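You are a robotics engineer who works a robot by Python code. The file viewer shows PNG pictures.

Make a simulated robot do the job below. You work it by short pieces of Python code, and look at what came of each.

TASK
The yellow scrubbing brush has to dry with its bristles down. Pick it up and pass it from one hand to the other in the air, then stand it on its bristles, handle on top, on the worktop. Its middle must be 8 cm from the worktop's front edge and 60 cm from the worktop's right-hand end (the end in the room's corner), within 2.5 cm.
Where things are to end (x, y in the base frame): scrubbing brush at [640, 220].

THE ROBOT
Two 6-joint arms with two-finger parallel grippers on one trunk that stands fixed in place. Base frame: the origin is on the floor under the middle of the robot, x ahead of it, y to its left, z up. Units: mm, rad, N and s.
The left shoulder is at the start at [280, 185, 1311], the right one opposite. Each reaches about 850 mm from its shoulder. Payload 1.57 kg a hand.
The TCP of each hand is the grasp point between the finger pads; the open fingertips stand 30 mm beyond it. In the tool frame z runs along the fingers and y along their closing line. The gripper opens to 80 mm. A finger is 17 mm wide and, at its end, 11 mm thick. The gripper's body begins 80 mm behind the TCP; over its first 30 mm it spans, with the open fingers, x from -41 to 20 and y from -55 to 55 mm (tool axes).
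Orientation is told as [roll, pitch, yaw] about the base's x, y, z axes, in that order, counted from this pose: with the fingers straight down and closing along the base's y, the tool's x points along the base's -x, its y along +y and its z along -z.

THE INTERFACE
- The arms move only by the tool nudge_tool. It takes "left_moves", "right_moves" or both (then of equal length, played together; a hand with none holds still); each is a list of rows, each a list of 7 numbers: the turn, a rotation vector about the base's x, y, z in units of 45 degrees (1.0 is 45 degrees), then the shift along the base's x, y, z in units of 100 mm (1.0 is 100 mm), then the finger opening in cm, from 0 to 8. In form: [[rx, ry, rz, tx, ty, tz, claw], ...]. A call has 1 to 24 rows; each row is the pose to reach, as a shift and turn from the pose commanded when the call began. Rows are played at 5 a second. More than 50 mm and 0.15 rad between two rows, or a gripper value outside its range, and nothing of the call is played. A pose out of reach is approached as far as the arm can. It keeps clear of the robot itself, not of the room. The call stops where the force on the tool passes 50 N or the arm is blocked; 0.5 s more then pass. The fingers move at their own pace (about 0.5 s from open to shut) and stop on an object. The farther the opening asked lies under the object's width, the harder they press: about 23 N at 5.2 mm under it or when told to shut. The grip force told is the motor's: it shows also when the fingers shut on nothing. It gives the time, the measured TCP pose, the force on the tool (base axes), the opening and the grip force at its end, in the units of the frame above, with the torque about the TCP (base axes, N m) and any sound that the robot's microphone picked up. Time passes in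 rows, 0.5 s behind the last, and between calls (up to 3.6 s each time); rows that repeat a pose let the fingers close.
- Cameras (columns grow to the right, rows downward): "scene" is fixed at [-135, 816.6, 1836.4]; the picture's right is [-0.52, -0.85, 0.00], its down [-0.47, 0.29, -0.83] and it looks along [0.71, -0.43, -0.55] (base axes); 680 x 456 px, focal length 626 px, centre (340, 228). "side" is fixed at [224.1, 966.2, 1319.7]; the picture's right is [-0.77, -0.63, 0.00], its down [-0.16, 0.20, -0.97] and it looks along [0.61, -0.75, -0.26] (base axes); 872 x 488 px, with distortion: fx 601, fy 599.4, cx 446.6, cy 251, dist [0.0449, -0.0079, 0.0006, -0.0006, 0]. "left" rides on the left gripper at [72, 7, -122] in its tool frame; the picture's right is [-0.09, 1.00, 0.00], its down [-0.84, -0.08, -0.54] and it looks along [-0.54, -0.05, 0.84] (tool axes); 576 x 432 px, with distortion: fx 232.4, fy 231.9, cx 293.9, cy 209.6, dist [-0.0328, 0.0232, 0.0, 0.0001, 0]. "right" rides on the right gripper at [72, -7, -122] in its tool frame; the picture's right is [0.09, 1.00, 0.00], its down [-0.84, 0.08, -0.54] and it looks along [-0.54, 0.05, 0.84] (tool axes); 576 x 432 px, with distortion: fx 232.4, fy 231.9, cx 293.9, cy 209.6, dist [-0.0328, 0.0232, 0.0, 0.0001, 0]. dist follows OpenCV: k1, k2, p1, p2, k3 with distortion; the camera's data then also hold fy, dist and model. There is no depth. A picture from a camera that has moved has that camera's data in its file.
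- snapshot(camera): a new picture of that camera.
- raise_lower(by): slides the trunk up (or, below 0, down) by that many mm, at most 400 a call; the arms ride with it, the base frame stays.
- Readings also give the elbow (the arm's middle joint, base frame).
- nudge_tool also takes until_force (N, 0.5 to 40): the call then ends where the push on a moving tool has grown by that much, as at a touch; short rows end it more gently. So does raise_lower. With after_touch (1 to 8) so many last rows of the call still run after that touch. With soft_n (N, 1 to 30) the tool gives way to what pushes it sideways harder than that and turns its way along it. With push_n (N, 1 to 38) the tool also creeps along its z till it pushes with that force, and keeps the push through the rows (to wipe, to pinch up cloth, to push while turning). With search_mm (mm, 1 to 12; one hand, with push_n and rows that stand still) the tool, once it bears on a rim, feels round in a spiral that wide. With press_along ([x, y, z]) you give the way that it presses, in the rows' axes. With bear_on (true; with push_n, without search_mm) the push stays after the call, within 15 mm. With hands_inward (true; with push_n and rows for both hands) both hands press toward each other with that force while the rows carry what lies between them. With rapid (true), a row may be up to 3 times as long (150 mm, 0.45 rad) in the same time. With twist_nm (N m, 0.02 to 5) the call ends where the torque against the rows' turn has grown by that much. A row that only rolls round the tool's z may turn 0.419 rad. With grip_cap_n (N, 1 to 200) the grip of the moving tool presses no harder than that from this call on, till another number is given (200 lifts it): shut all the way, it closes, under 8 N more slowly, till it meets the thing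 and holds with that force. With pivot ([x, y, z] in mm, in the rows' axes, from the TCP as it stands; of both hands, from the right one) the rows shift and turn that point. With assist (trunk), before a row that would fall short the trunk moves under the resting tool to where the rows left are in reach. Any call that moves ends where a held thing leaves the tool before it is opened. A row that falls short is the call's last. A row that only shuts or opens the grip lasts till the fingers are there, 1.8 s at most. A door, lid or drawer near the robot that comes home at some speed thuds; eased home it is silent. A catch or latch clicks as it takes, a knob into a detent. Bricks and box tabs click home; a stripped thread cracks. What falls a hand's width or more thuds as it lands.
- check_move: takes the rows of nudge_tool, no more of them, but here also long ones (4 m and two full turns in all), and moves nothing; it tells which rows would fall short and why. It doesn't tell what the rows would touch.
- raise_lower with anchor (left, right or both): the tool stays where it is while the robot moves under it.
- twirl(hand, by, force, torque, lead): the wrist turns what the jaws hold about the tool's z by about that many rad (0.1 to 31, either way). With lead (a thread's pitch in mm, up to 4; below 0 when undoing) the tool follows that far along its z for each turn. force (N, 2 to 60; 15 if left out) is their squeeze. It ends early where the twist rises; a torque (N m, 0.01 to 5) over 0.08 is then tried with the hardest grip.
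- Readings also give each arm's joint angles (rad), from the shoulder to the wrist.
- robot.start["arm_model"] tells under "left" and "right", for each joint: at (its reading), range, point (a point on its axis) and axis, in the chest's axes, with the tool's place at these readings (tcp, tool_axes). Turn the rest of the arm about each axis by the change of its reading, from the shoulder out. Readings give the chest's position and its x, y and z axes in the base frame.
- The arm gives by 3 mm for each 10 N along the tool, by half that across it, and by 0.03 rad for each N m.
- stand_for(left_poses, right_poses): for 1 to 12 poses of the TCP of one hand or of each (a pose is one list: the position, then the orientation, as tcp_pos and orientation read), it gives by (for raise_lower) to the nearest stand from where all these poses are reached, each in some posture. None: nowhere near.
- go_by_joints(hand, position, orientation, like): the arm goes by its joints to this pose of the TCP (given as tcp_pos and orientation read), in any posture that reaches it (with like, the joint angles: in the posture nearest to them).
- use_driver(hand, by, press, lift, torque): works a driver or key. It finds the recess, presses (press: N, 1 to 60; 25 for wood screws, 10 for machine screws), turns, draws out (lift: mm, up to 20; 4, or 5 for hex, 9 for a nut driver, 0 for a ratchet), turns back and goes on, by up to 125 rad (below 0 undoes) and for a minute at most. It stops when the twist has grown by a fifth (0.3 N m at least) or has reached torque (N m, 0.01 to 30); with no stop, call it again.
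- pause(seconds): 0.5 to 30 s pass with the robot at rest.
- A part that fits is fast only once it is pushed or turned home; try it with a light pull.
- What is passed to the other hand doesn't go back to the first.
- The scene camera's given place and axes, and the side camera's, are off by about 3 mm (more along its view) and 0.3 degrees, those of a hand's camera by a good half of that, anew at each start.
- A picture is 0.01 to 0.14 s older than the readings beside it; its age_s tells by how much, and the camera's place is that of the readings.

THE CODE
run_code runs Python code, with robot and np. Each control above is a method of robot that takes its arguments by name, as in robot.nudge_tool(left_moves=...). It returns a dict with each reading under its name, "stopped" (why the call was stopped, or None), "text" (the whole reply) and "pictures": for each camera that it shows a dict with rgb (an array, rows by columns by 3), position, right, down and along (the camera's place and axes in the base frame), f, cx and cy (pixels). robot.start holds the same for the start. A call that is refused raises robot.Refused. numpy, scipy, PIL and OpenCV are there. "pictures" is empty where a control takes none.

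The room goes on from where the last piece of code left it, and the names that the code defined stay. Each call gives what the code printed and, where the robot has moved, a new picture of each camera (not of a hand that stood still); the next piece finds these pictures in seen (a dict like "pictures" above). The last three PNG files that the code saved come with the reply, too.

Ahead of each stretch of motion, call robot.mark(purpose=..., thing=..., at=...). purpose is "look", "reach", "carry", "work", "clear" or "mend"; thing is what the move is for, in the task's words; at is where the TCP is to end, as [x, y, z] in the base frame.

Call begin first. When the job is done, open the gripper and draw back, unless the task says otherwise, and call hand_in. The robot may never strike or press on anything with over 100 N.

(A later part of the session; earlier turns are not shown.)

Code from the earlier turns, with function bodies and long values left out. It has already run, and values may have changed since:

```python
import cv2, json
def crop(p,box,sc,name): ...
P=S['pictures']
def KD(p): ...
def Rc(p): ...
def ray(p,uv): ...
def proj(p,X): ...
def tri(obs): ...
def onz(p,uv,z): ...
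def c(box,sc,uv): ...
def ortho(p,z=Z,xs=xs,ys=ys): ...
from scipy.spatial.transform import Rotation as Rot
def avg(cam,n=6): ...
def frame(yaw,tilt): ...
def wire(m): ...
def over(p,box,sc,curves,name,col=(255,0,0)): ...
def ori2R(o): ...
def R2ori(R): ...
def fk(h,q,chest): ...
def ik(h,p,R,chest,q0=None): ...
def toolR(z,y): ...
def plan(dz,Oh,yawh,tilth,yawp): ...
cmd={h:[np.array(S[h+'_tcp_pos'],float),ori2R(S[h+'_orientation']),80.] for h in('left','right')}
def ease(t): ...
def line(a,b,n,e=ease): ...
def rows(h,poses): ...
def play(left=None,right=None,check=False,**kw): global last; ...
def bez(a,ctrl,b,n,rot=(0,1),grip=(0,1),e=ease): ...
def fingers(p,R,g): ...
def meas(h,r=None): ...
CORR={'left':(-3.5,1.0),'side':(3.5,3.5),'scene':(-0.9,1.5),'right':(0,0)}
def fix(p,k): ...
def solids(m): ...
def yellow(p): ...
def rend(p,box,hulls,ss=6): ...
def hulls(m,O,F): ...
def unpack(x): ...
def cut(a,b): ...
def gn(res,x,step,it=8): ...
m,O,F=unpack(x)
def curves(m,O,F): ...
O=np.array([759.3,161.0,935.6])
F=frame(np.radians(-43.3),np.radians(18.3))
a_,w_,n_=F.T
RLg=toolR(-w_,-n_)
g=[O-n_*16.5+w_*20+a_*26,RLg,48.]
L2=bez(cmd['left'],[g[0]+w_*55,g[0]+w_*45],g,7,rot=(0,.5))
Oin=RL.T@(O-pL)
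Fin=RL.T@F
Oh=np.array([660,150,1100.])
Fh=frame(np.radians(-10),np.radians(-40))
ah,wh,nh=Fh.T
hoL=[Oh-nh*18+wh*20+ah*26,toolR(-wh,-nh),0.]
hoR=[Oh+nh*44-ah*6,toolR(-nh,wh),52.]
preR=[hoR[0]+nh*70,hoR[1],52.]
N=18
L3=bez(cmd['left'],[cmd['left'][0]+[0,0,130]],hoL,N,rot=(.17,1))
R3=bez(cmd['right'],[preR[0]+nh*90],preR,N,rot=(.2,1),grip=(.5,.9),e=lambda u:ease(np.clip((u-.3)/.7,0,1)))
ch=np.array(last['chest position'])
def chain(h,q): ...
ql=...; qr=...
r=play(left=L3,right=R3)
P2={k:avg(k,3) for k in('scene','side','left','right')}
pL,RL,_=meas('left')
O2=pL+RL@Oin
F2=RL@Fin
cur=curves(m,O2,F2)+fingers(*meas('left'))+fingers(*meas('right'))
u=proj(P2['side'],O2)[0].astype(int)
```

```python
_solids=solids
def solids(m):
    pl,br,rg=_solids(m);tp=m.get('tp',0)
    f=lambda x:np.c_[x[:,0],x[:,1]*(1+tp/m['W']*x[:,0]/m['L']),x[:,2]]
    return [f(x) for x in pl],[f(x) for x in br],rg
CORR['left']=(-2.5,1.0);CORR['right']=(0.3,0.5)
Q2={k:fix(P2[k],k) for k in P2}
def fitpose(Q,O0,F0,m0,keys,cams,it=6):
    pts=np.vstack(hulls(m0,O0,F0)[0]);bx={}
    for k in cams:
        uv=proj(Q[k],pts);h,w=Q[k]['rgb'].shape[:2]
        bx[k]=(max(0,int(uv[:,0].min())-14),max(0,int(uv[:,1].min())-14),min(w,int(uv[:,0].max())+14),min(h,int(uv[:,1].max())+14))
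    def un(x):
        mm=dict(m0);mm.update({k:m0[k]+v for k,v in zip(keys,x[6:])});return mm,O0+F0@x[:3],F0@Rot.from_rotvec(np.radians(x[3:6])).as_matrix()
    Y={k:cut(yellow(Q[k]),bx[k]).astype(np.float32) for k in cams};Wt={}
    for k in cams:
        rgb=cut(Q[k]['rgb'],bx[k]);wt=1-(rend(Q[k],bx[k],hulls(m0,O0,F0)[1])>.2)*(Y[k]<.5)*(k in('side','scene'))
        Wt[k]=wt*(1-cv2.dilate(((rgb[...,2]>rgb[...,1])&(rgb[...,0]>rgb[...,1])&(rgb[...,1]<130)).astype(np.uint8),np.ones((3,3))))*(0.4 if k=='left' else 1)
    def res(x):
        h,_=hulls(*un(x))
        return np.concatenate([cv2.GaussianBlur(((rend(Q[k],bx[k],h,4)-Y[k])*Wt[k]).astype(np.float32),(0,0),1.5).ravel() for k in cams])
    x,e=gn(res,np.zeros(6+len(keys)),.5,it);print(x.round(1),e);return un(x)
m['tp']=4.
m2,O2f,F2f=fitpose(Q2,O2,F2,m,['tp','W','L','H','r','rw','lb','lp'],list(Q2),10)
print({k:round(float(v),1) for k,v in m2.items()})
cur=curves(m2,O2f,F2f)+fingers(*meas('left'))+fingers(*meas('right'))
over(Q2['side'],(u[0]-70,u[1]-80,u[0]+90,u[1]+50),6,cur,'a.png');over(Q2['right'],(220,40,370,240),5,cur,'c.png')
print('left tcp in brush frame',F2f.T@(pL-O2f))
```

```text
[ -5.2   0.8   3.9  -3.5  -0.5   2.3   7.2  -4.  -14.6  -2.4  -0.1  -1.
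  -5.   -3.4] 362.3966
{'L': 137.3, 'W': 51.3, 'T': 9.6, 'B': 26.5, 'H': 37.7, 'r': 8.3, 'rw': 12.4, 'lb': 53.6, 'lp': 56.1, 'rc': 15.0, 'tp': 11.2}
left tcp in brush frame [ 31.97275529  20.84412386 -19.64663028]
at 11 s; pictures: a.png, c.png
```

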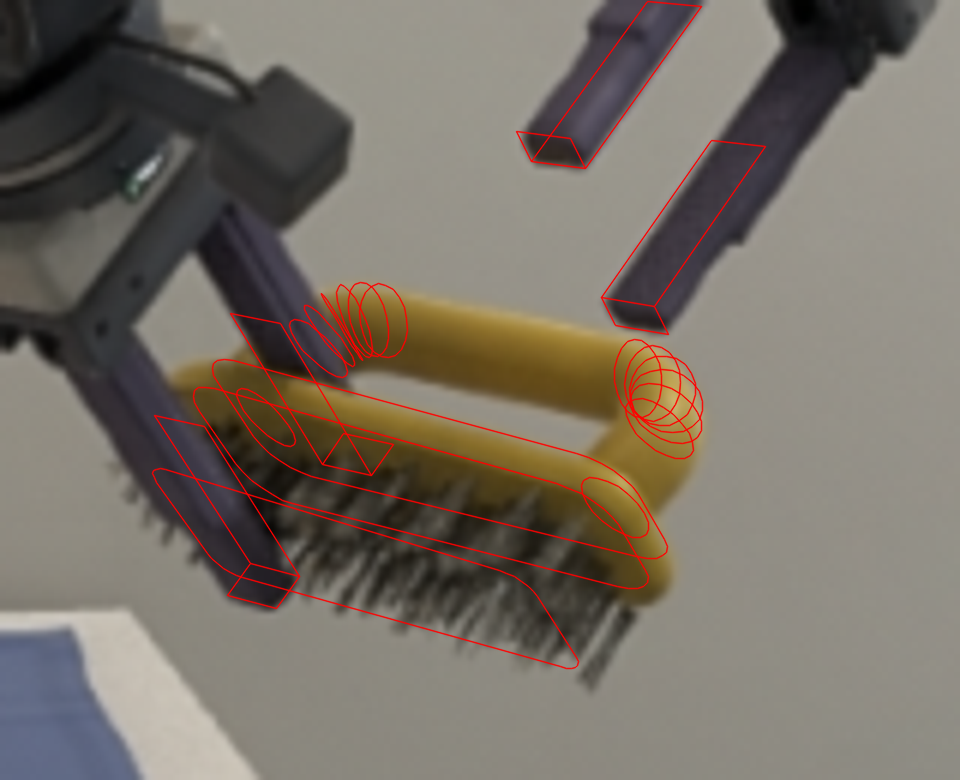

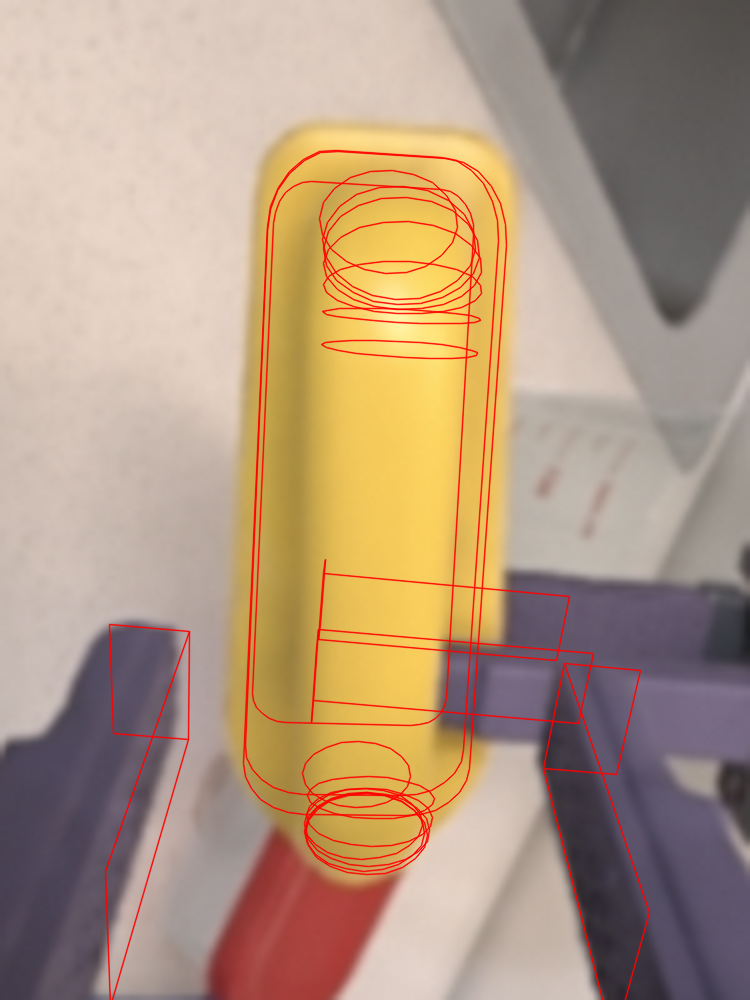

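```python
m.update(tp=10.,L=155.,W=58.)
O2c=O2+F2@np.array([-1,0.8,1.3]);F2c=F2@Rot.from_rotvec([0,0,np.radians(2.2)]).as_matrix();ah,wh,nh=F2c.T
hoR=[O2c+nh*44-ah*4,toolR(-nh,wh),52.]
R4=line(cmd['right'],hoR,7)
play(right=R4,check=True)
robot.mark(purpose='reach',thing='scrubbing brush',at=[float(x) for x in hoR[0]])
r=play(right=R4)
if not r['stopped'] and np.linalg.norm(r['right_wrist_force'])<3 and np.linalg.norm(meas('right')[0]-hoR[0])<3:
    r=play(right=[[hoR[0],hoR[1],0.]])
```

```text
every row is in reach
None 
 clock: 13.3
left_tcp_pos: [690.7, 172.0, 1105.2]
left_orientation: [-0.702, 0.001, -0.177]
left_wrist_force: [-0.4, -0.7, -1.7]
left_moment: [0.02, -0.06, 0.0]
left_opening: 35.6
left_grasp_force: 23.2
left_joint angles: [0.29, 0.843, 0.0, 1.731, 0.719, 1.063, -0.988]
left_elbow: [538.6, 263.7, 1503.2]
right_tcp_pos: [649.7, 117.4, 1129.6]
right_orientation: [0.875, -0.025, -0.164]
right_wrist_force: [0.4, -0.2, 0.2]
right_moment: [0.0, 0.0, -0.01]
right_opening: 52.8
right_grasp_force: 0.1
right_joint angles: [-0.375, 0.695, 0.0, 2.129, 1.848, 0.742, -1.199]
right_elbow: [501.4, -100.1, 1539.3]
right joints allow a turn about the tool's z of: [4.189, -1.745]
trunk travel left (down, up): [-906.0, 84.0]
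chest position: [280.9, 0.8, 1311.9]
chest axes: [[1.0, 0.0, -0.0001], [0.0, 1.0, 0.0], [0.0001, 0.0, 1.0]]
None 
 clock: 14.2
left_tcp_pos: [690.8, 170.2, 1102.3]
left_orientation: [-0.696, 0.0, -0.177]
left_wrist_force: [0.8, -1.2, -4.2]
left_mean force: [0.12, -1.22, -2.91]
left_moment: [0.18, -0.13, 0.09]
left_opening: 35.6
left_grasp_force: 22.8
left_joint angles: [0.286, 0.841, 0.0, 1.735, 0.721, 1.054, -0.988]
left_elbow: [536.5, 260.1, 1505.4]
right_tcp_pos: [650.0, 117.6, 1129.9]
right_orientation: [0.878, -0.026, -0.163]
right_wrist_force: [0.0, 2.0, 2.2]
right_mean force: [-0.23, 1.1, 1.64]
right_moment: [0.05, -0.06, 0.01]
right_opening: 25.6
right_grasp_force: 23.2
right_joint angles: [-0.374, 0.696, 0.0, 2.131, 1.854, 0.747, -1.21]
right_elbow: [501.4, -99.4, 1538.6]
right joints allow a turn about the tool's z of: [4.189, -1.745]
trunk travel left (down, up): [-906.0, 84.0]
chest position: [280.9, 0.9, 1311.9]
chest axes: [[1.0, 0.0, -0.0001], [0.0, 1.0, 0.0], [0.0001, 0.0, 1.0]]
at 14 s; pictures: scene, right, side
```

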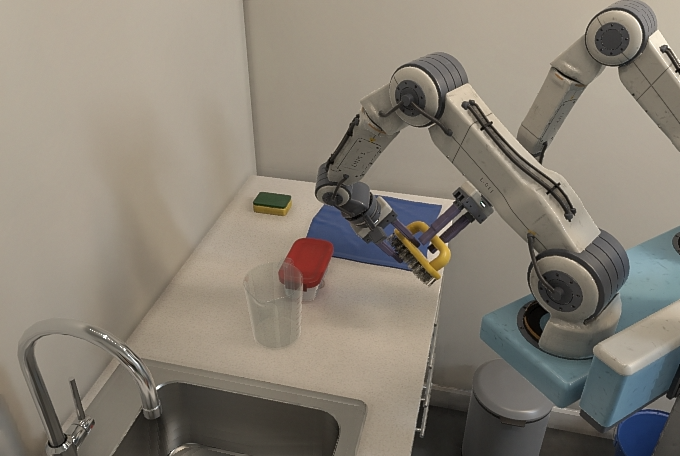

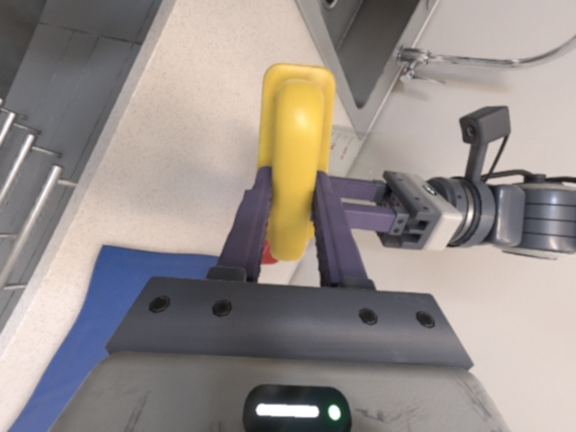

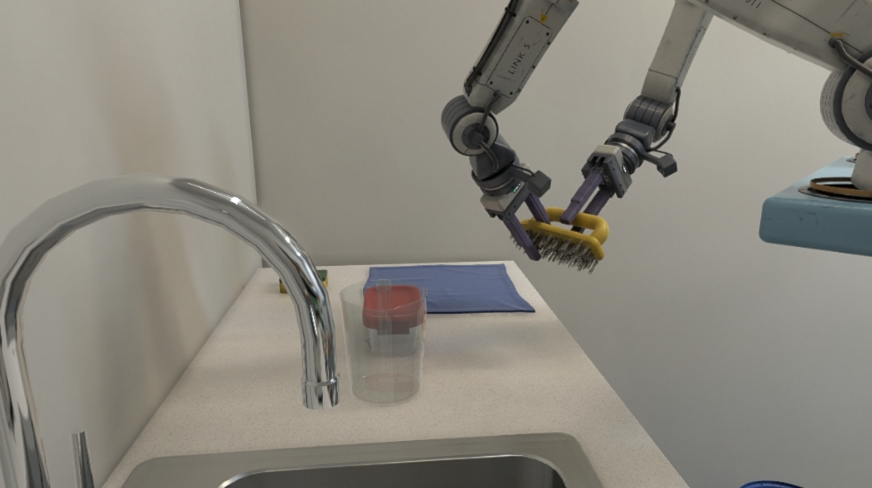

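```python
print('tap',tri([(P['scene'],(152,412)),(P['side'],(320,404))]),tri([(P['scene'],(75,328)),(P['side'],(160,193))]))
print('jug rim',tri([(P['scene'],(273,281)),(P['side'],(384,294))]))
wl=-cmd['left'][1][:,2]
openL=[cmd['left'][0],cmd['left'][1],50.]
park=[np.array([620,420,1250.]),ori2R([-0.5,0,0]),50.]
L5=[openL]+bez(openL,[openL[0]+wl*110,openL[0]+wl*190],park,12,rot=(.4,1))
ql=last['left_joint angles']
for l in L5:
    ql,e=ik('left',l[0],l[1],ch,ql);print(l[0].round(),(F2c.T@(l[0]-O2c)).round(),ql.round(2),round(e,1))
Fp=frame(np.radians(-45),np.radians(-90));Rp=toolR(-Fp[:,2],Fp[:,1])
for z in (990,1130):
    qr,e=ik('right',np.array([637,222,z]),Rp,ch,last['right_joint angles']);print(qr.round(2),e,np.linalg.norm(chain('left',ql)[:,None]-chain('right',qr)[None],axis=2).min())
play(left=L5,check=True)
```

```text
tap (array([ 526.5,  732.8, 1112.9]), [array([-0.1, -0.1]), array([0.2, 0.2])]) (array([ 585.1,  795.2, 1260.1]), [array([-0.5, -0.2]), array([1.1, 0.5])])
jug rim (array([ 781.9,  417.3, 1052.3]), [array([-0.5, -0.5]), array([0.9, 0.6])])
[ 690.  172. 1104.] [ 28.  19. -19.] [ 0.29  0.84  0.    1.74  0.73  1.05 -0.99] 0.0
[ 691.  176. 1109.] [ 28.  25. -19.] [ 0.3   0.83  0.    1.73  0.72  1.06 -0.98] 0.0
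[ 693.  187. 1122.] [ 28.  43. -19.] [ 0.32  0.81  0.    1.71  0.69  1.1  -0.96] 0.0
[ 695.  204. 1142.] [ 29.  69. -19.] [ 0.35  0.79  0.    1.68  0.65  1.17 -0.94] 0.0
[ 698.  226. 1166.] [ 28. 102. -20.] [ 0.39  0.76  0.    1.62  0.61  1.25 -0.91] 0.0
[ 697.  253. 1192.] [ 24. 139. -24.] [ 0.44  0.74  0.    1.56  0.57  1.34 -0.89] 0.0
[ 692.  284. 1215.] [ 14. 176. -32.] [ 0.5   0.71  0.    1.51  0.53  1.41 -0.88] 0.0
[ 680.  318. 1232.] [ -2. 210. -45.] [ 0.57  0.68  0.    1.48  0.48  1.46 -0.88] 0.0
[ 664.  350. 1242.] [-23. 237. -61.] [ 0.64  0.66  0.    1.47  0.44  1.47 -0.89] 0.0
[ 648.  379. 1247.] [-43. 257. -76.] [ 0.7   0.63  0.    1.48  0.4   1.46 -0.9 ] 0.0
[ 634.  401. 1249.] [-61. 272. -90.] [ 0.75  0.61  0.    1.5   0.37  1.44 -0.9 ] 0.0
[ 624.  415. 1250.] [-73. 280. -99.] [ 0.78  0.6   0.    1.51  0.36  1.43 -0.91] 0.0
[ 620.  420. 1250.] [ -77.  283. -102.] [ 0.79  0.59  0.    1.51  0.35  1.42 -0.91] 0.0
[-0.92  1.13  0.    1.35  2.86 -0.61 -1.21] 34.84679188465506 179.57558712767351
[-0.94  0.85  0.    1.4   2.86 -0.85 -1.24] 43.91503137722431 179.7405336018193
every row is in reach
at 14 s; pictures: scene, side
```

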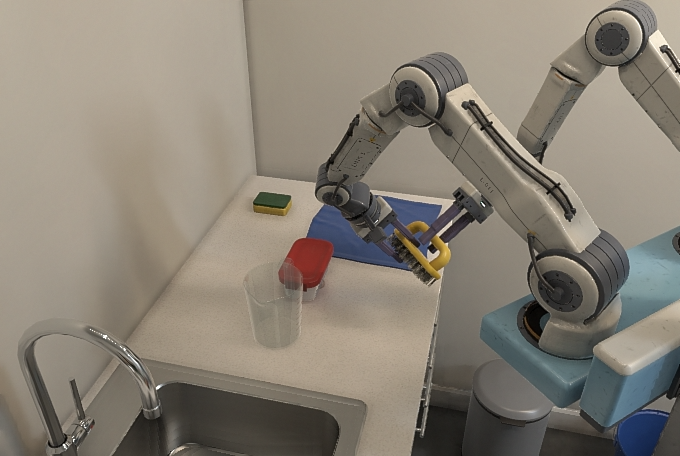

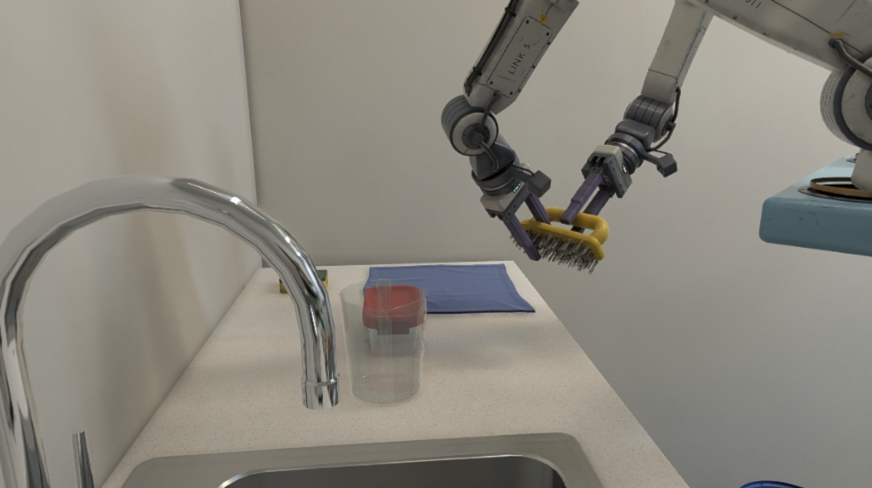

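```python
park=[np.array([620,440,1250.]),ori2R([-0.5,0,0]),50.]
L5=[openL]+bez(openL,[openL[0]+wl*110,openL[0]+wl*190],park,13,rot=(.4,1))
robot.mark(purpose='clear',thing='scrubbing brush',at=[float(x) for x in park[0]])
r=play(left=L5)
P3={k:avg(k,3) for k in('scene','side','left','right')};Q3={k:fix(P3[k],k) for k in P3}
pR,RR,_=meas('right')
OinR=np.array([-4,0,44.]);FinR=np.array([[-1,0,0],[0,1,0],[0,0,-1.]])
O3=pR+RR@OinR;F3=RR@FinR
cur=curves(m,O3,F3)+fingers(*meas('right'))
over(Q3['side'],(u[0]-70,u[1]-70,u[0]+70,u[1]+50),7,cur,'a.png');over(Q3['scene'],(375,195,485,300),9,cur,'b.png');over(Q3['right'],(210,40,380,280),4,cur,'c.png')
```

```text
None 
 clock: 17.7
left_tcp_pos: [620.2, 440.8, 1251.6]
left_orientation: [-0.506, -0.003, 0.001]
left_wrist_force: [-0.1, 0.5, 0.5]
left_moment: [-0.06, -0.01, -0.01]
left_opening: 49.6
left_grasp_force: 0.1
left_joint angles: [0.82, 0.639, 0.0, 1.421, 0.34, 1.473, -0.922]
left_elbow: [433.0, 348.5, 1556.6]
right_tcp_pos: [648.7, 116.8, 1128.5]
right_orientation: [0.873, -0.024, -0.163]
right_wrist_force: [0.3, -0.7, -0.4]
right_moment: [0.0, 0.01, 0.02]
right_opening: 25.6
right_grasp_force: 23.4
right_joint angles: [-0.375, 0.698, 0.0, 2.129, 1.852, 0.744, -1.206]
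right_elbow: [501.4, -99.4, 1538.6]
left joints allow a turn about the tool's z of: [2.094, -3.84]
trunk travel left (down, up): [-906.0, 84.0]
chest position: [280.9, 0.9, 1311.9]
chest axes: [[1.0, 0.0, -0.0001], [0.0, 1.0, -0.0001], [0.0001, 0.0001, 1.0]]
at 18 s; pictures: scene, left, side, a.png, b.png, c.png
```

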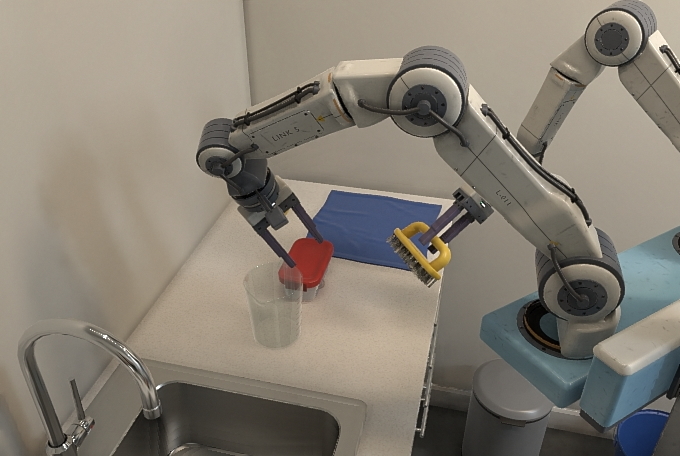

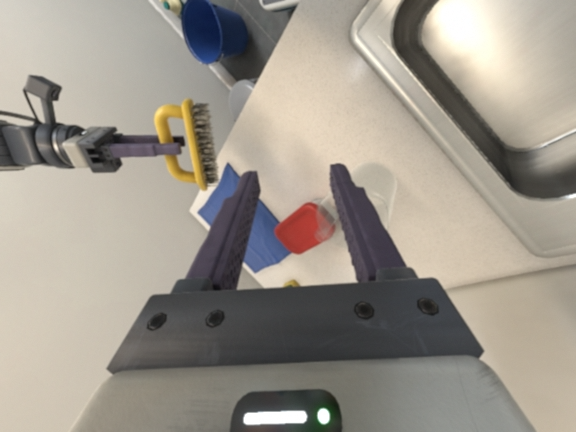

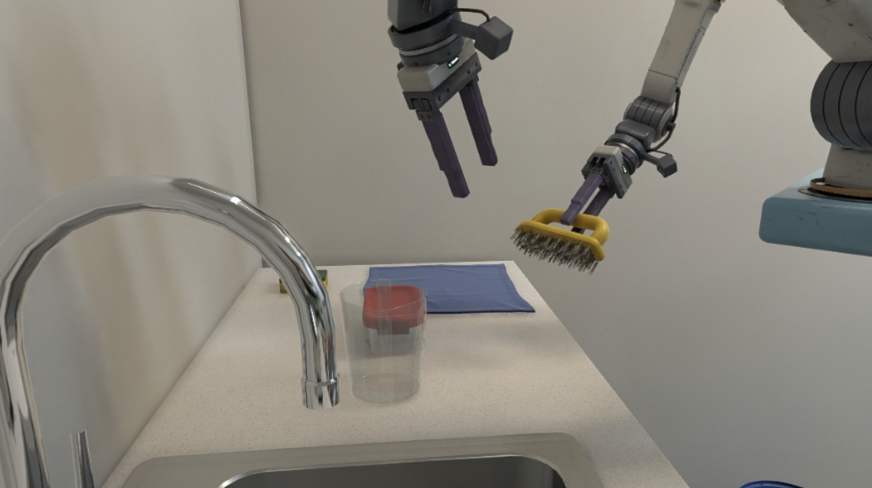

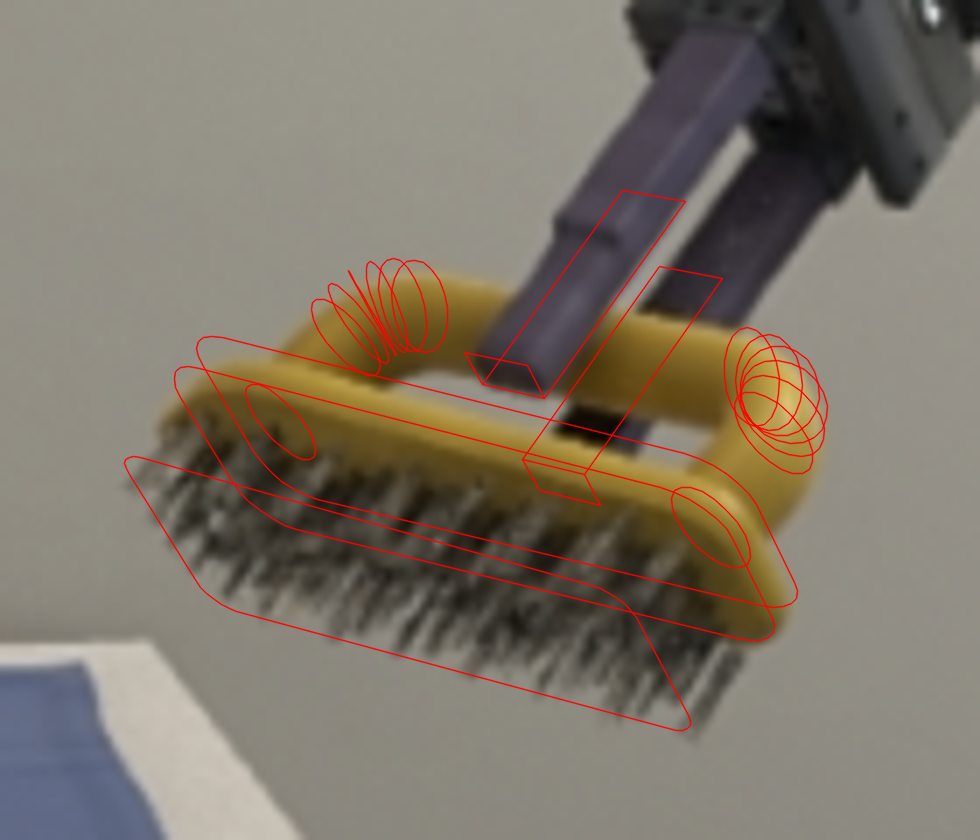

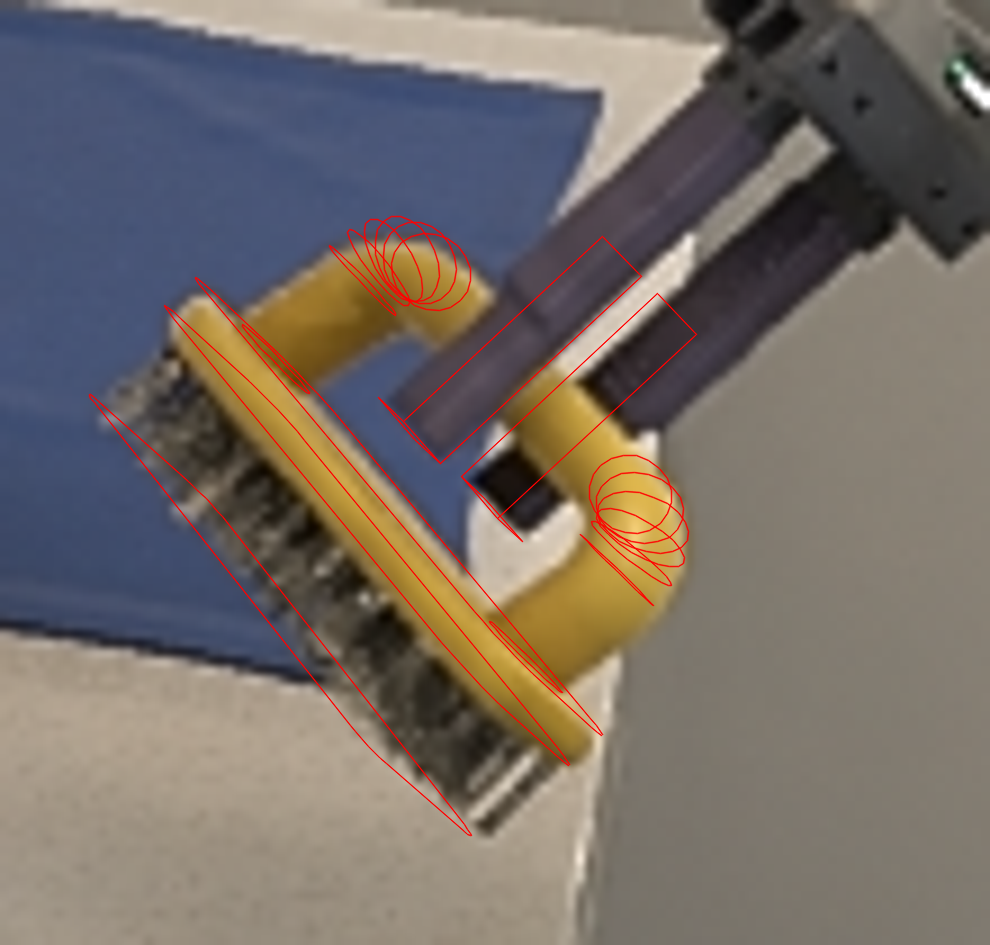

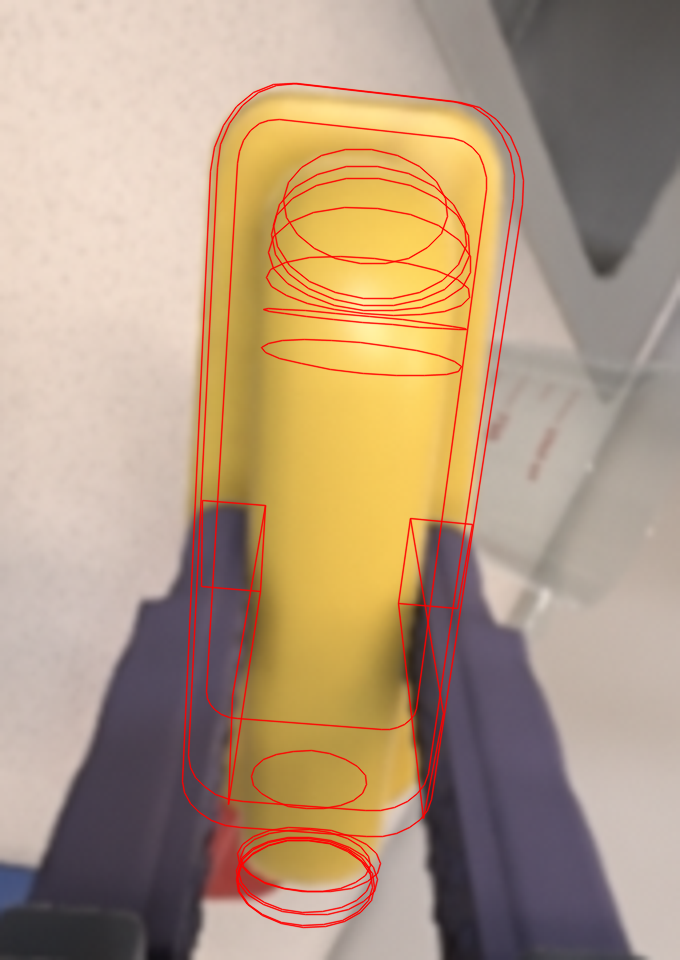

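```python
OinR=np.array([-3.5,0,45.5])
goal=np.array([640.5,218.5,910+36.5])
pP=goal-Rp@OinR;print(pP)
above=[pP+[0,0,15],Rp,0.]
R6=bez(cmd['right'],[above[0]+[0,-10,110]],above,17,rot=(0,.88))
qr=last['right_joint angles'];ql=last['left_joint angles']
for l in R6:
    qr,e=ik('right',l[0],l[1],ch,qr)
    low=np.vstack(sum(hulls(m,l[0]+l[1]@OinR,l[1]@FinR),[]))[:,2].min()
    print(l[0].round(),qr.round(2),round(e,1),round(low))
print(robot.check_move(right_moves=rows('right',R6))['text'])
```

```text
[638.02512627 220.97487373 992.        ]
[ 648.  119. 1128.] [-0.38  0.7   0.    2.13  1.86  0.73 -1.21] 0.0 1055
[ 648.  124. 1128.] [-0.41  0.69  0.    2.12  1.87  0.69 -1.16] 0.0 1053
[ 647.  132. 1126.] [-0.45  0.68  0.    2.11  1.86  0.62 -1.08] 0.0 1049
[ 646.  142. 1124.] [-0.5   0.67  0.    2.08  1.84  0.53 -0.96] 0.0 1043
[ 645.  153. 1120.] [-0.56  0.67  0.    2.04  1.75  0.43 -0.77] 0.0 1036
[ 643.  165. 1114.] [-0.62  0.68  0.    1.98  1.55  0.33 -0.46] 0.0 1027
[ 642.  177. 1105.] [-0.68  0.71  0.    1.9   1.17  0.27  0.03] 0.0 1017
[ 641.  188. 1095.] [-0.72  0.75  0.    1.81  0.69  0.28  0.6 ] 0.0 1005
[ 640.  197. 1083.] [-0.76  0.81  0.    1.71  0.36  0.36  1.02] 0.0 993
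[ 639.  205. 1069.] [-0.79  0.87  0.    1.61  0.18  0.45  1.27] 0.0 981
[ 639.  211. 1056.] [-0.82  0.93  0.    1.51  0.09  0.55  1.43] 0.0 969
[ 638.  215. 1043.] [-0.83  1.    0.    1.41  0.04  0.64  1.52] 0.0 958
[ 638.  218. 1031.] [-0.84  1.05  0.    1.33  0.02  0.71  1.59] 0.0 948
[ 638.  219. 1021.] [-0.84  1.09  0.    1.28  0.    0.76  1.62] 0.0 939
[ 638.  220. 1014.] [-0.85  1.12  0.    1.25  0.    0.77  1.63] 0.0 932
[ 638.  221. 1009.] [-0.85  1.13  0.    1.24  0.    0.77  1.63] 0.0 927
[ 638.  221. 1007.] [-0.85  1.14  0.    1.24  0.    0.76  1.63] 0.0 925
every row is in reach
at 18 s; pictures: scene, side
```

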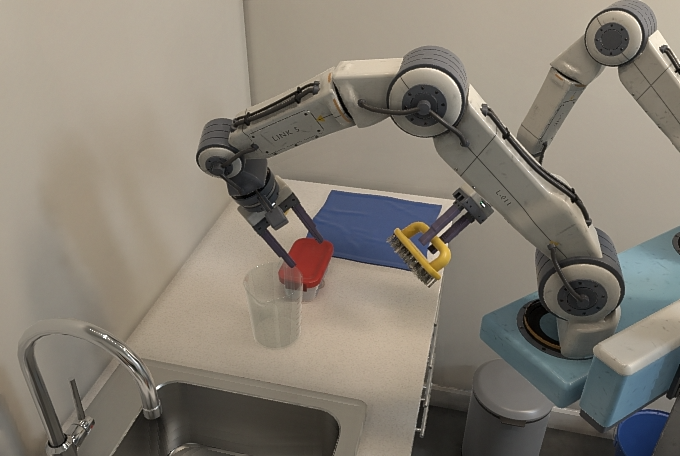

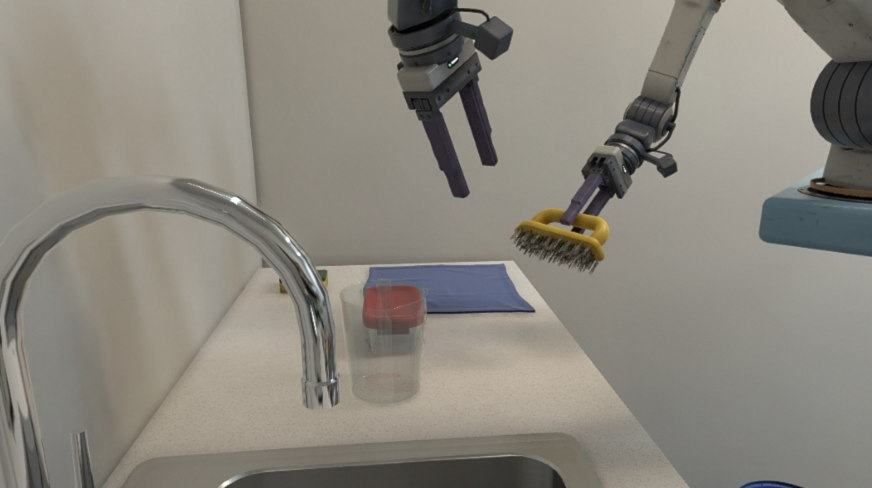

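```python
best=[]
for re in(.6,.7,.8,.9):
  for pw in(1,1.3,1.6):
    for cy,cz in((-10,130),(-10,160),(-40,130)):
        R6=bez(cmd['right'],[above[0]+[0,cy,cz]],above,19,rot=(0,re),e=lambda u:ease(u**pw))
        qs=[np.array(last['right_joint angles'])]
        for l in R6: qs.append(ik('right',l[0],l[1],ch,qs[-1])[0])
        qs=np.array(qs);best.append((round(abs(np.diff(qs,axis=0)).max(),2),round(qs[:,5].min(),2),re,pw,cy,cz))
for b in sorted(best)[:10]: print(b)
```

```text
(np.float64(0.45), np.float64(0.29), 0.9, 1, -10, 160)
(np.float64(0.46), np.float64(0.31), 0.9, 1.3, -10, 160)
(np.float64(0.47), np.float64(0.31), 0.9, 1.6, -40, 130)
(np.float64(0.48), np.float64(0.29), 0.9, 1.3, -40, 130)
(np.float64(0.48), np.float64(0.3), 0.9, 1.3, -10, 130)
(np.float64(0.48), np.float64(0.31), 0.9, 1.6, -10, 130)
(np.float64(0.48), np.float64(0.32), 0.9, 1.6, -10, 160)
(np.float64(0.49), np.float64(0.27), 0.9, 1, -10, 130)
(np.float64(0.5), np.float64(0.27), 0.9, 1, -40, 130)
(np.float64(0.51), np.float64(0.3), 0.8, 1, -10, 160)
at 18 s; pictures: none, as the robot has not moved
```

```python
D=[cmd['right']]+bez(cmd['right'],[above[0]+[0,-10,140]],above,120,rot=(0,.9),e=lambda u:ease(u**1.3))
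qs=[np.array(last['right_joint angles'])]
for l in D: qs.append(ik('right',l[0],l[1],ch,qs[-1])[0])
qs=np.array(qs[1:])
ds=np.sqrt((abs(np.diff(qs,axis=0)).max(1)/.25)**2+(np.linalg.norm(np.diff([l[0] for l in D],axis=0),axis=1)/25)**2+np.array([Rot.from_matrix(D[i+1][1]@D[i][1].T).magnitude()/.14 for i in range(len(D)-1)])**2)
s=np.r_[0,np.cumsum(ds)];s/=s[-1];R6=[]
for i in range(1,20):
    t=np.interp(ease(i/19),s,np.arange(len(D)));j=min(int(t),len(D)-2);R6.append(line(D[j],D[j+1],1,e=lambda u:t-j)[0])
R6[-1]=above
robot.mark(purpose='carry',thing='scrubbing brush',at=[float(x) for x in pP])
r=play(right=R6)
P4={k:avg(k,3) for k in('scene','side','left','right')};Q4={k:fix(P4[k],k) for k in P4}
pR,RR,_=meas('right');O4=pR+RR@OinR;F4=RR@FinR
cur=curves(m,O4,F4)
for k,f in(('side','a.png'),('scene','b.png'),('left','c.png')):
    u=proj(Q4[k],O4)[0].astype(int);over(Q4[k],(u[0]-60,u[1]-60,u[0]+60,u[1]+65),7,cur,f)
```

```text
None 
 clock: 22.0
left_tcp_pos: [620.2, 441.0, 1251.5]
left_orientation: [-0.506, -0.003, -0.001]
left_wrist_force: [0.0, 0.2, 0.3]
left_moment: [-0.01, 0.01, 0.01]
left_opening: 49.6
left_grasp_force: 0.2
left_joint angles: [0.82, 0.641, 0.0, 1.419, 0.339, 1.473, -0.922]
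left_elbow: [433.0, 348.5, 1556.6]
right_tcp_pos: [639.2, 220.1, 1006.7]
right_orientation: [0.0, 0.002, -0.791]
right_wrist_force: [0.0, 0.3, -0.1]
right_moment: [0.0, 0.01, -0.02]
right_opening: 25.6
right_grasp_force: 23.4
right_joint angles: [-0.846, 1.134, 0.0, 1.237, 0.002, 0.77, 1.635]
right_elbow: [485.4, 49.5, 1416.8]
right joints allow a turn about the tool's z of: [1.396, -4.538]
trunk travel left (down, up): [-906.0, 84.0]
chest position: [280.8, 0.9, 1311.9]
chest axes: [[1.0, 0.0, -0.0001], [0.0, 1.0, -0.0001], [0.0001, 0.0001, 1.0]]
at 22 s; pictures: scene, right, side, a.png, b.png, c.png
```

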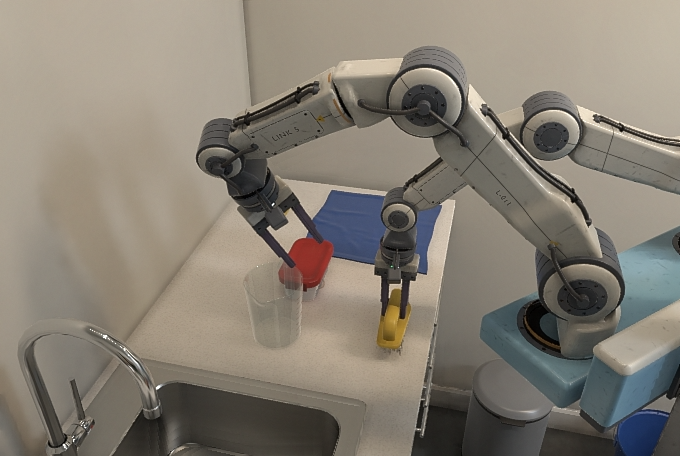

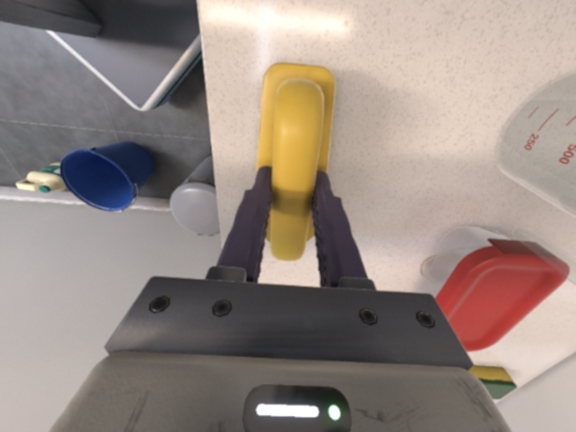

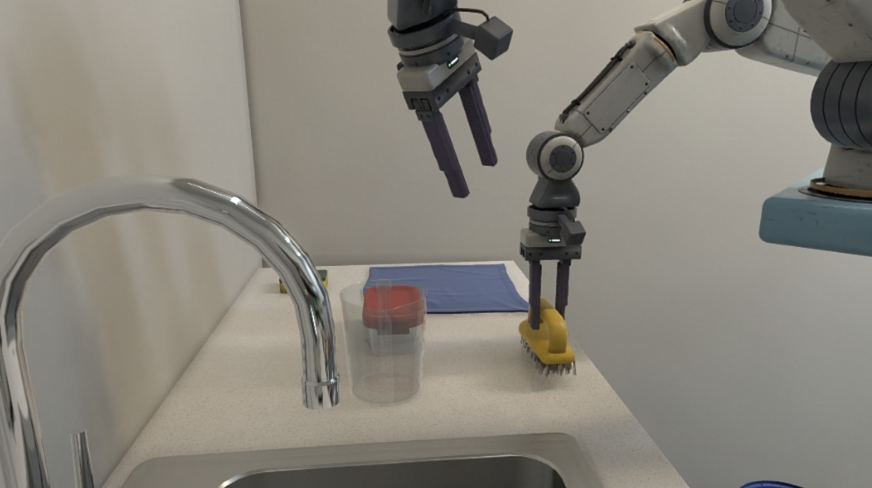

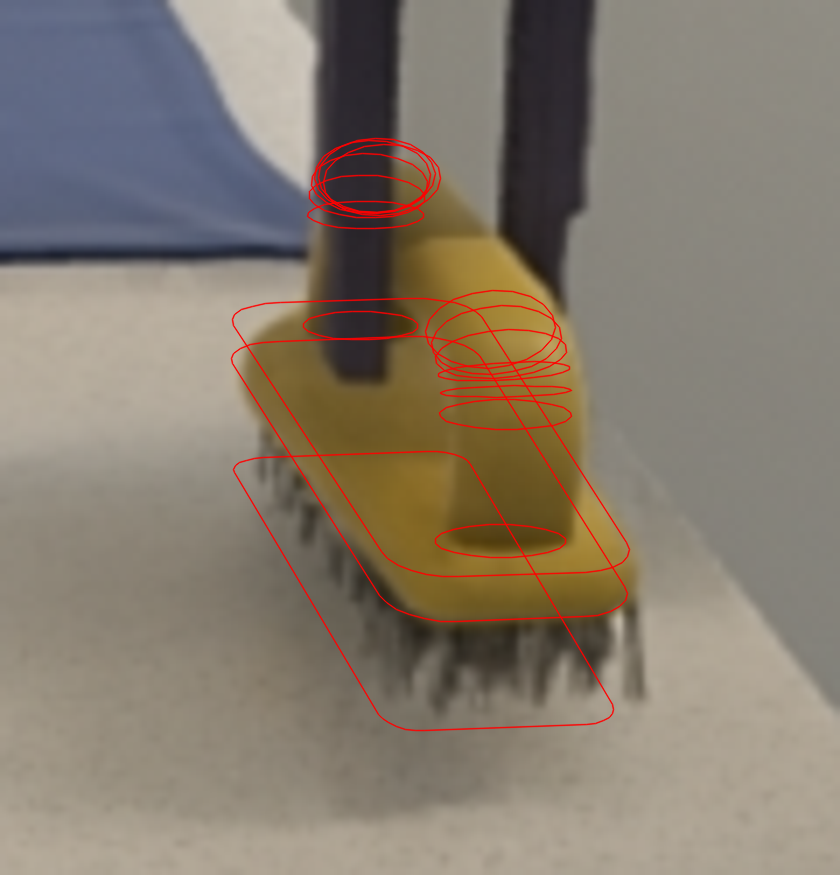

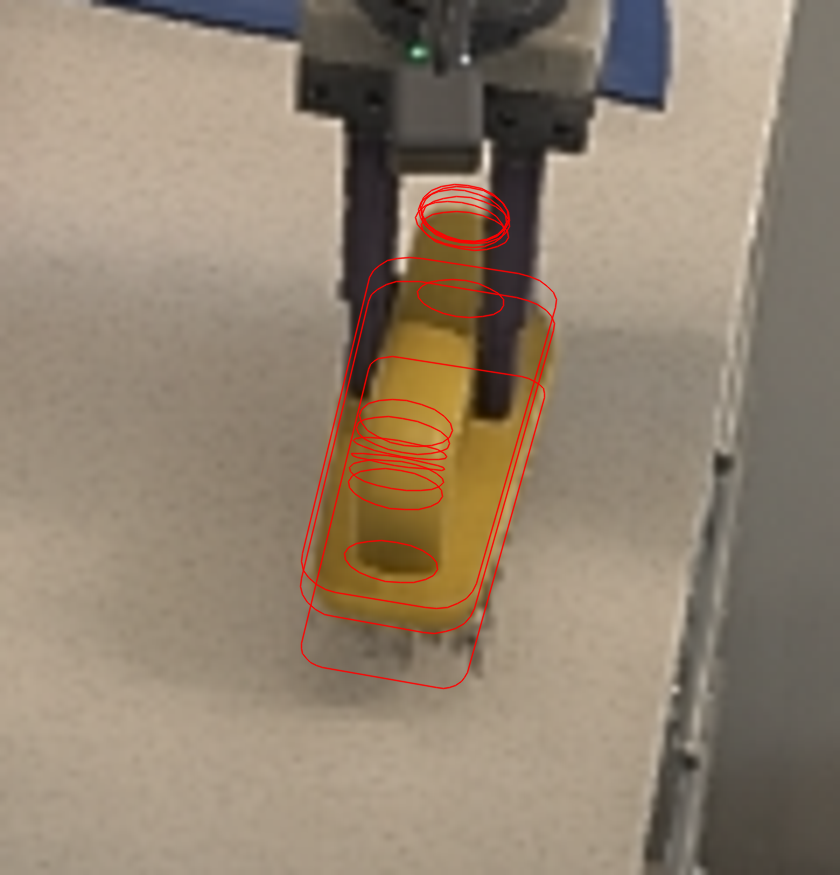

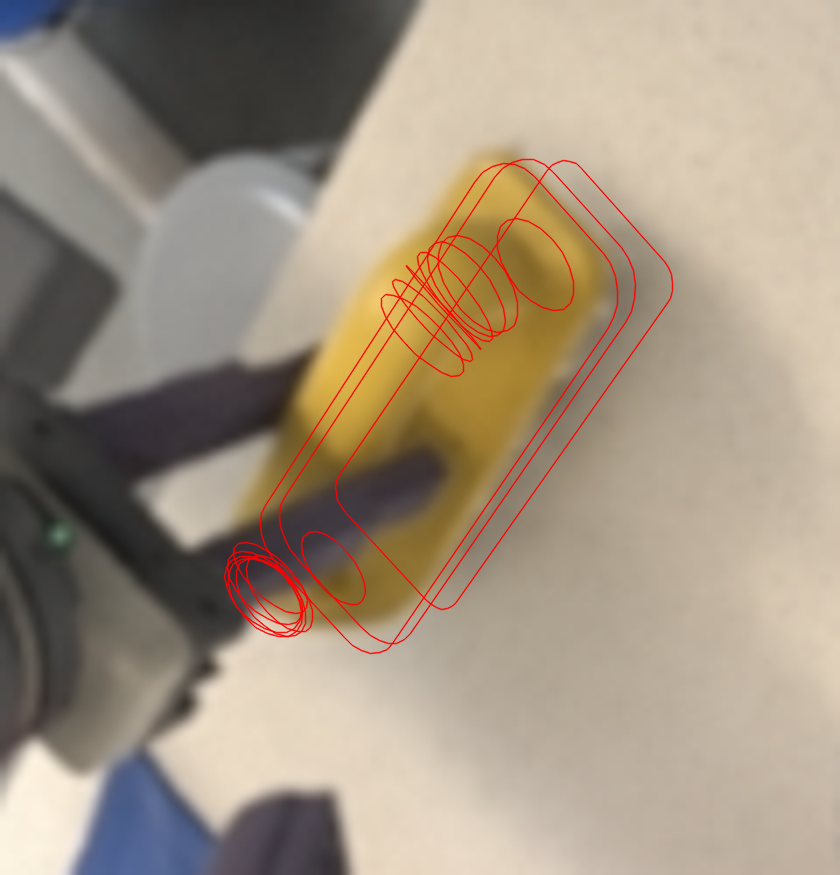

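```python
R7=[[above[0]+np.array([0.6,1.5,0])*min(1,i/3)+[0,0,-d],Rp,0.] for i,d in enumerate([3,6,9,11.5,14,16,18,20,22,24,26],1)]
r=play(right=R7,until_force=3.0)
```

```text
stopped in row 9 (right hand): the force on the tool changed by as much as was asked; the commanded pose now lies on the row's line, as far along as the tool got 
 clock: 24.3
left_tcp_pos: [620.2, 441.0, 1251.3]
left_orientation: [-0.506, -0.001, -0.001]
left_wrist_force: [-0.3, 0.0, 0.5]
left_moment: [0.0, -0.02, 0.01]
left_opening: 49.6
left_grasp_force: 0.2
left_joint angles: [0.82, 0.641, 0.0, 1.419, 0.339, 1.473, -0.922]
left_elbow: [433.0, 348.5, 1556.6]
right_tcp_pos: [639.4, 223.0, 991.4]
right_orientation: [0.003, -0.005, -0.791]
right_wrist_force: [-0.7, -0.4, 0.8]
right_moment: [0.02, -0.01, -0.01]
right_opening: 25.6
right_grasp_force: 22.8
right_joint angles: [-0.852, 1.178, 0.0, 1.208, -0.007, 0.756, 1.646]
right_elbow: [487.3, 53.9, 1407.7]
right joints allow a turn about the tool's z of: [1.396, -4.538]
trunk travel left (down, up): [-906.0, 84.0]
chest position: [280.8, 0.9, 1311.8]
chest axes: [[1.0, 0.0, -0.0001], [0.0, 1.0, -0.0001], [0.0001, 0.0001, 1.0]]
stopped in row 9 (right hand): the force on the tool changed by as much as was asked; the commanded pose now lies on the row's line, as far along as the tool got
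at 24 s; pictures: scene, right, side
```

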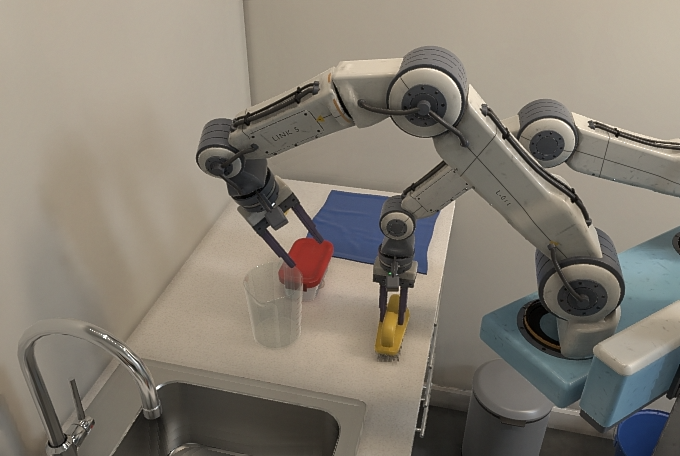

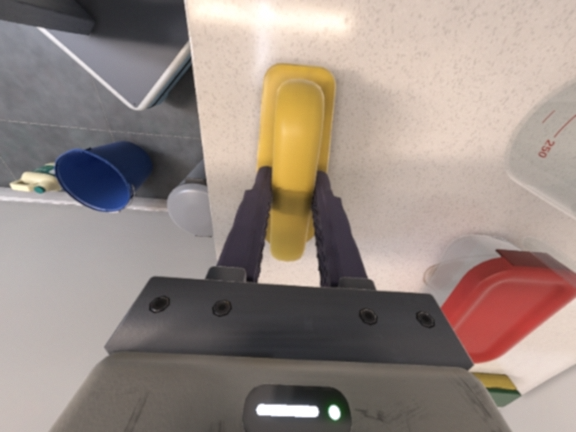

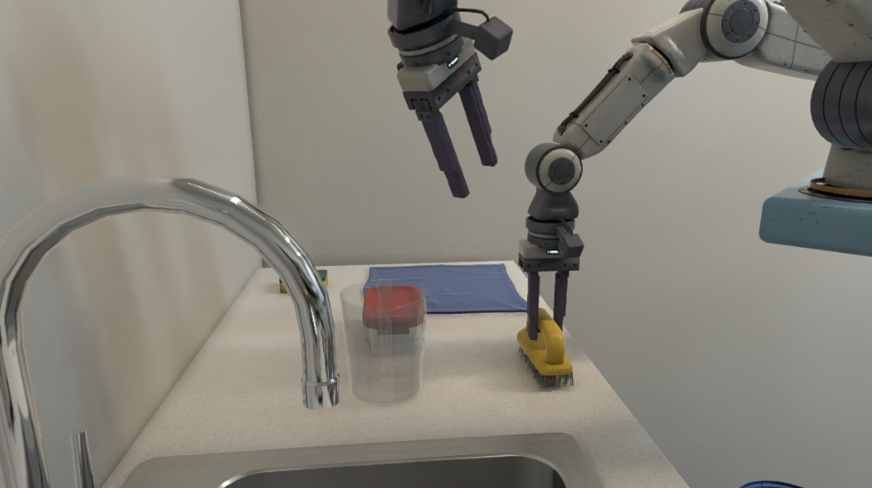

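```python
op=[cmd['right'][0],cmd['right'][1],60.]
end=[op[0]+[-30,-90,160],op[1],80.]
R8=[op]+bez(op,[op[0]+[0,0,90],op[0]+[0,0,130]],end,10,grip=(.3,.7))
print(robot.check_move(right_moves=rows('right',R8))['text'])
robot.mark(purpose='clear',thing='scrubbing brush',at=[float(x) for x in end[0]])
r=play(right=R8)
P5={k:avg(k,3) for k in('scene','side','left','right')};Q5={k:fix(P5[k],k) for k in P5}
_,O5,F5=fitpose(Q5,np.array([640,220,946.]),Fp,m,[],['scene','side','left'],6)
print(O5.round(1),F5[:,2].round(3))
d=O5[:2]-[1009,-265];print('from edge',d@[.7071,.7071],'from end',d@[-.7071,.7071])
cur=curves(m,np.array([640,220,946.]),Fp)[:1]
for k,f in(('side','a.png'),('scene','b.png'),('left','c.png')):
    u=proj(Q5[k],O5)[0].astype(int);over(Q5[k],(u[0]-60,u[1]-60,u[0]+60,u[1]+60),6,cur,f)
```

```text
every row is in reach
None 
 clock: 27.2
left_tcp_pos: [620.2, 441.0, 1251.4]
left_orientation: [-0.506, -0.001, -0.001]
left_wrist_force: [-0.4, -0.9, -0.1]
left_moment: [-0.02, -0.01, 0.01]
left_opening: 49.6
left_grasp_force: 0.1
left_joint angles: [0.82, 0.641, 0.0, 1.419, 0.339, 1.473, -0.922]
left_elbow: [433.0, 348.5, 1556.6]
right_tcp_pos: [609.6, 132.7, 1151.0]
right_orientation: [-0.002, 0.002, -0.789]
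right_wrist_force: [0.6, 0.3, -0.7]
right_moment: [0.0, 0.01, 0.04]
right_opening: 80.2
right_grasp_force: 0.1
right_joint angles: [-0.768, 0.637, 0.0, 1.703, 0.003, 0.803, 1.555]
right_elbow: [442.0, -27.9, 1555.4]
right joints allow a turn about the tool's z of: [1.396, -4.538]
trunk travel left (down, up): [-906.0, 84.0]
chest position: [280.8, 0.9, 1311.9]
chest axes: [[1.0, 0.0, -0.0001], [0.0, 1.0, -0.0001], [0.0001, 0.0001, 1.0]]
[ 4.5 -0.1 -7.   1.6  3.1 -0.7] 96.00675
[643.1 216.8 939. ] [ 0.018 -0.059  0.998]
from edge 81.96146935827268 from end 599.360532804609
at 27 s; pictures: scene, right, side, a.png, b.png, c.png
```

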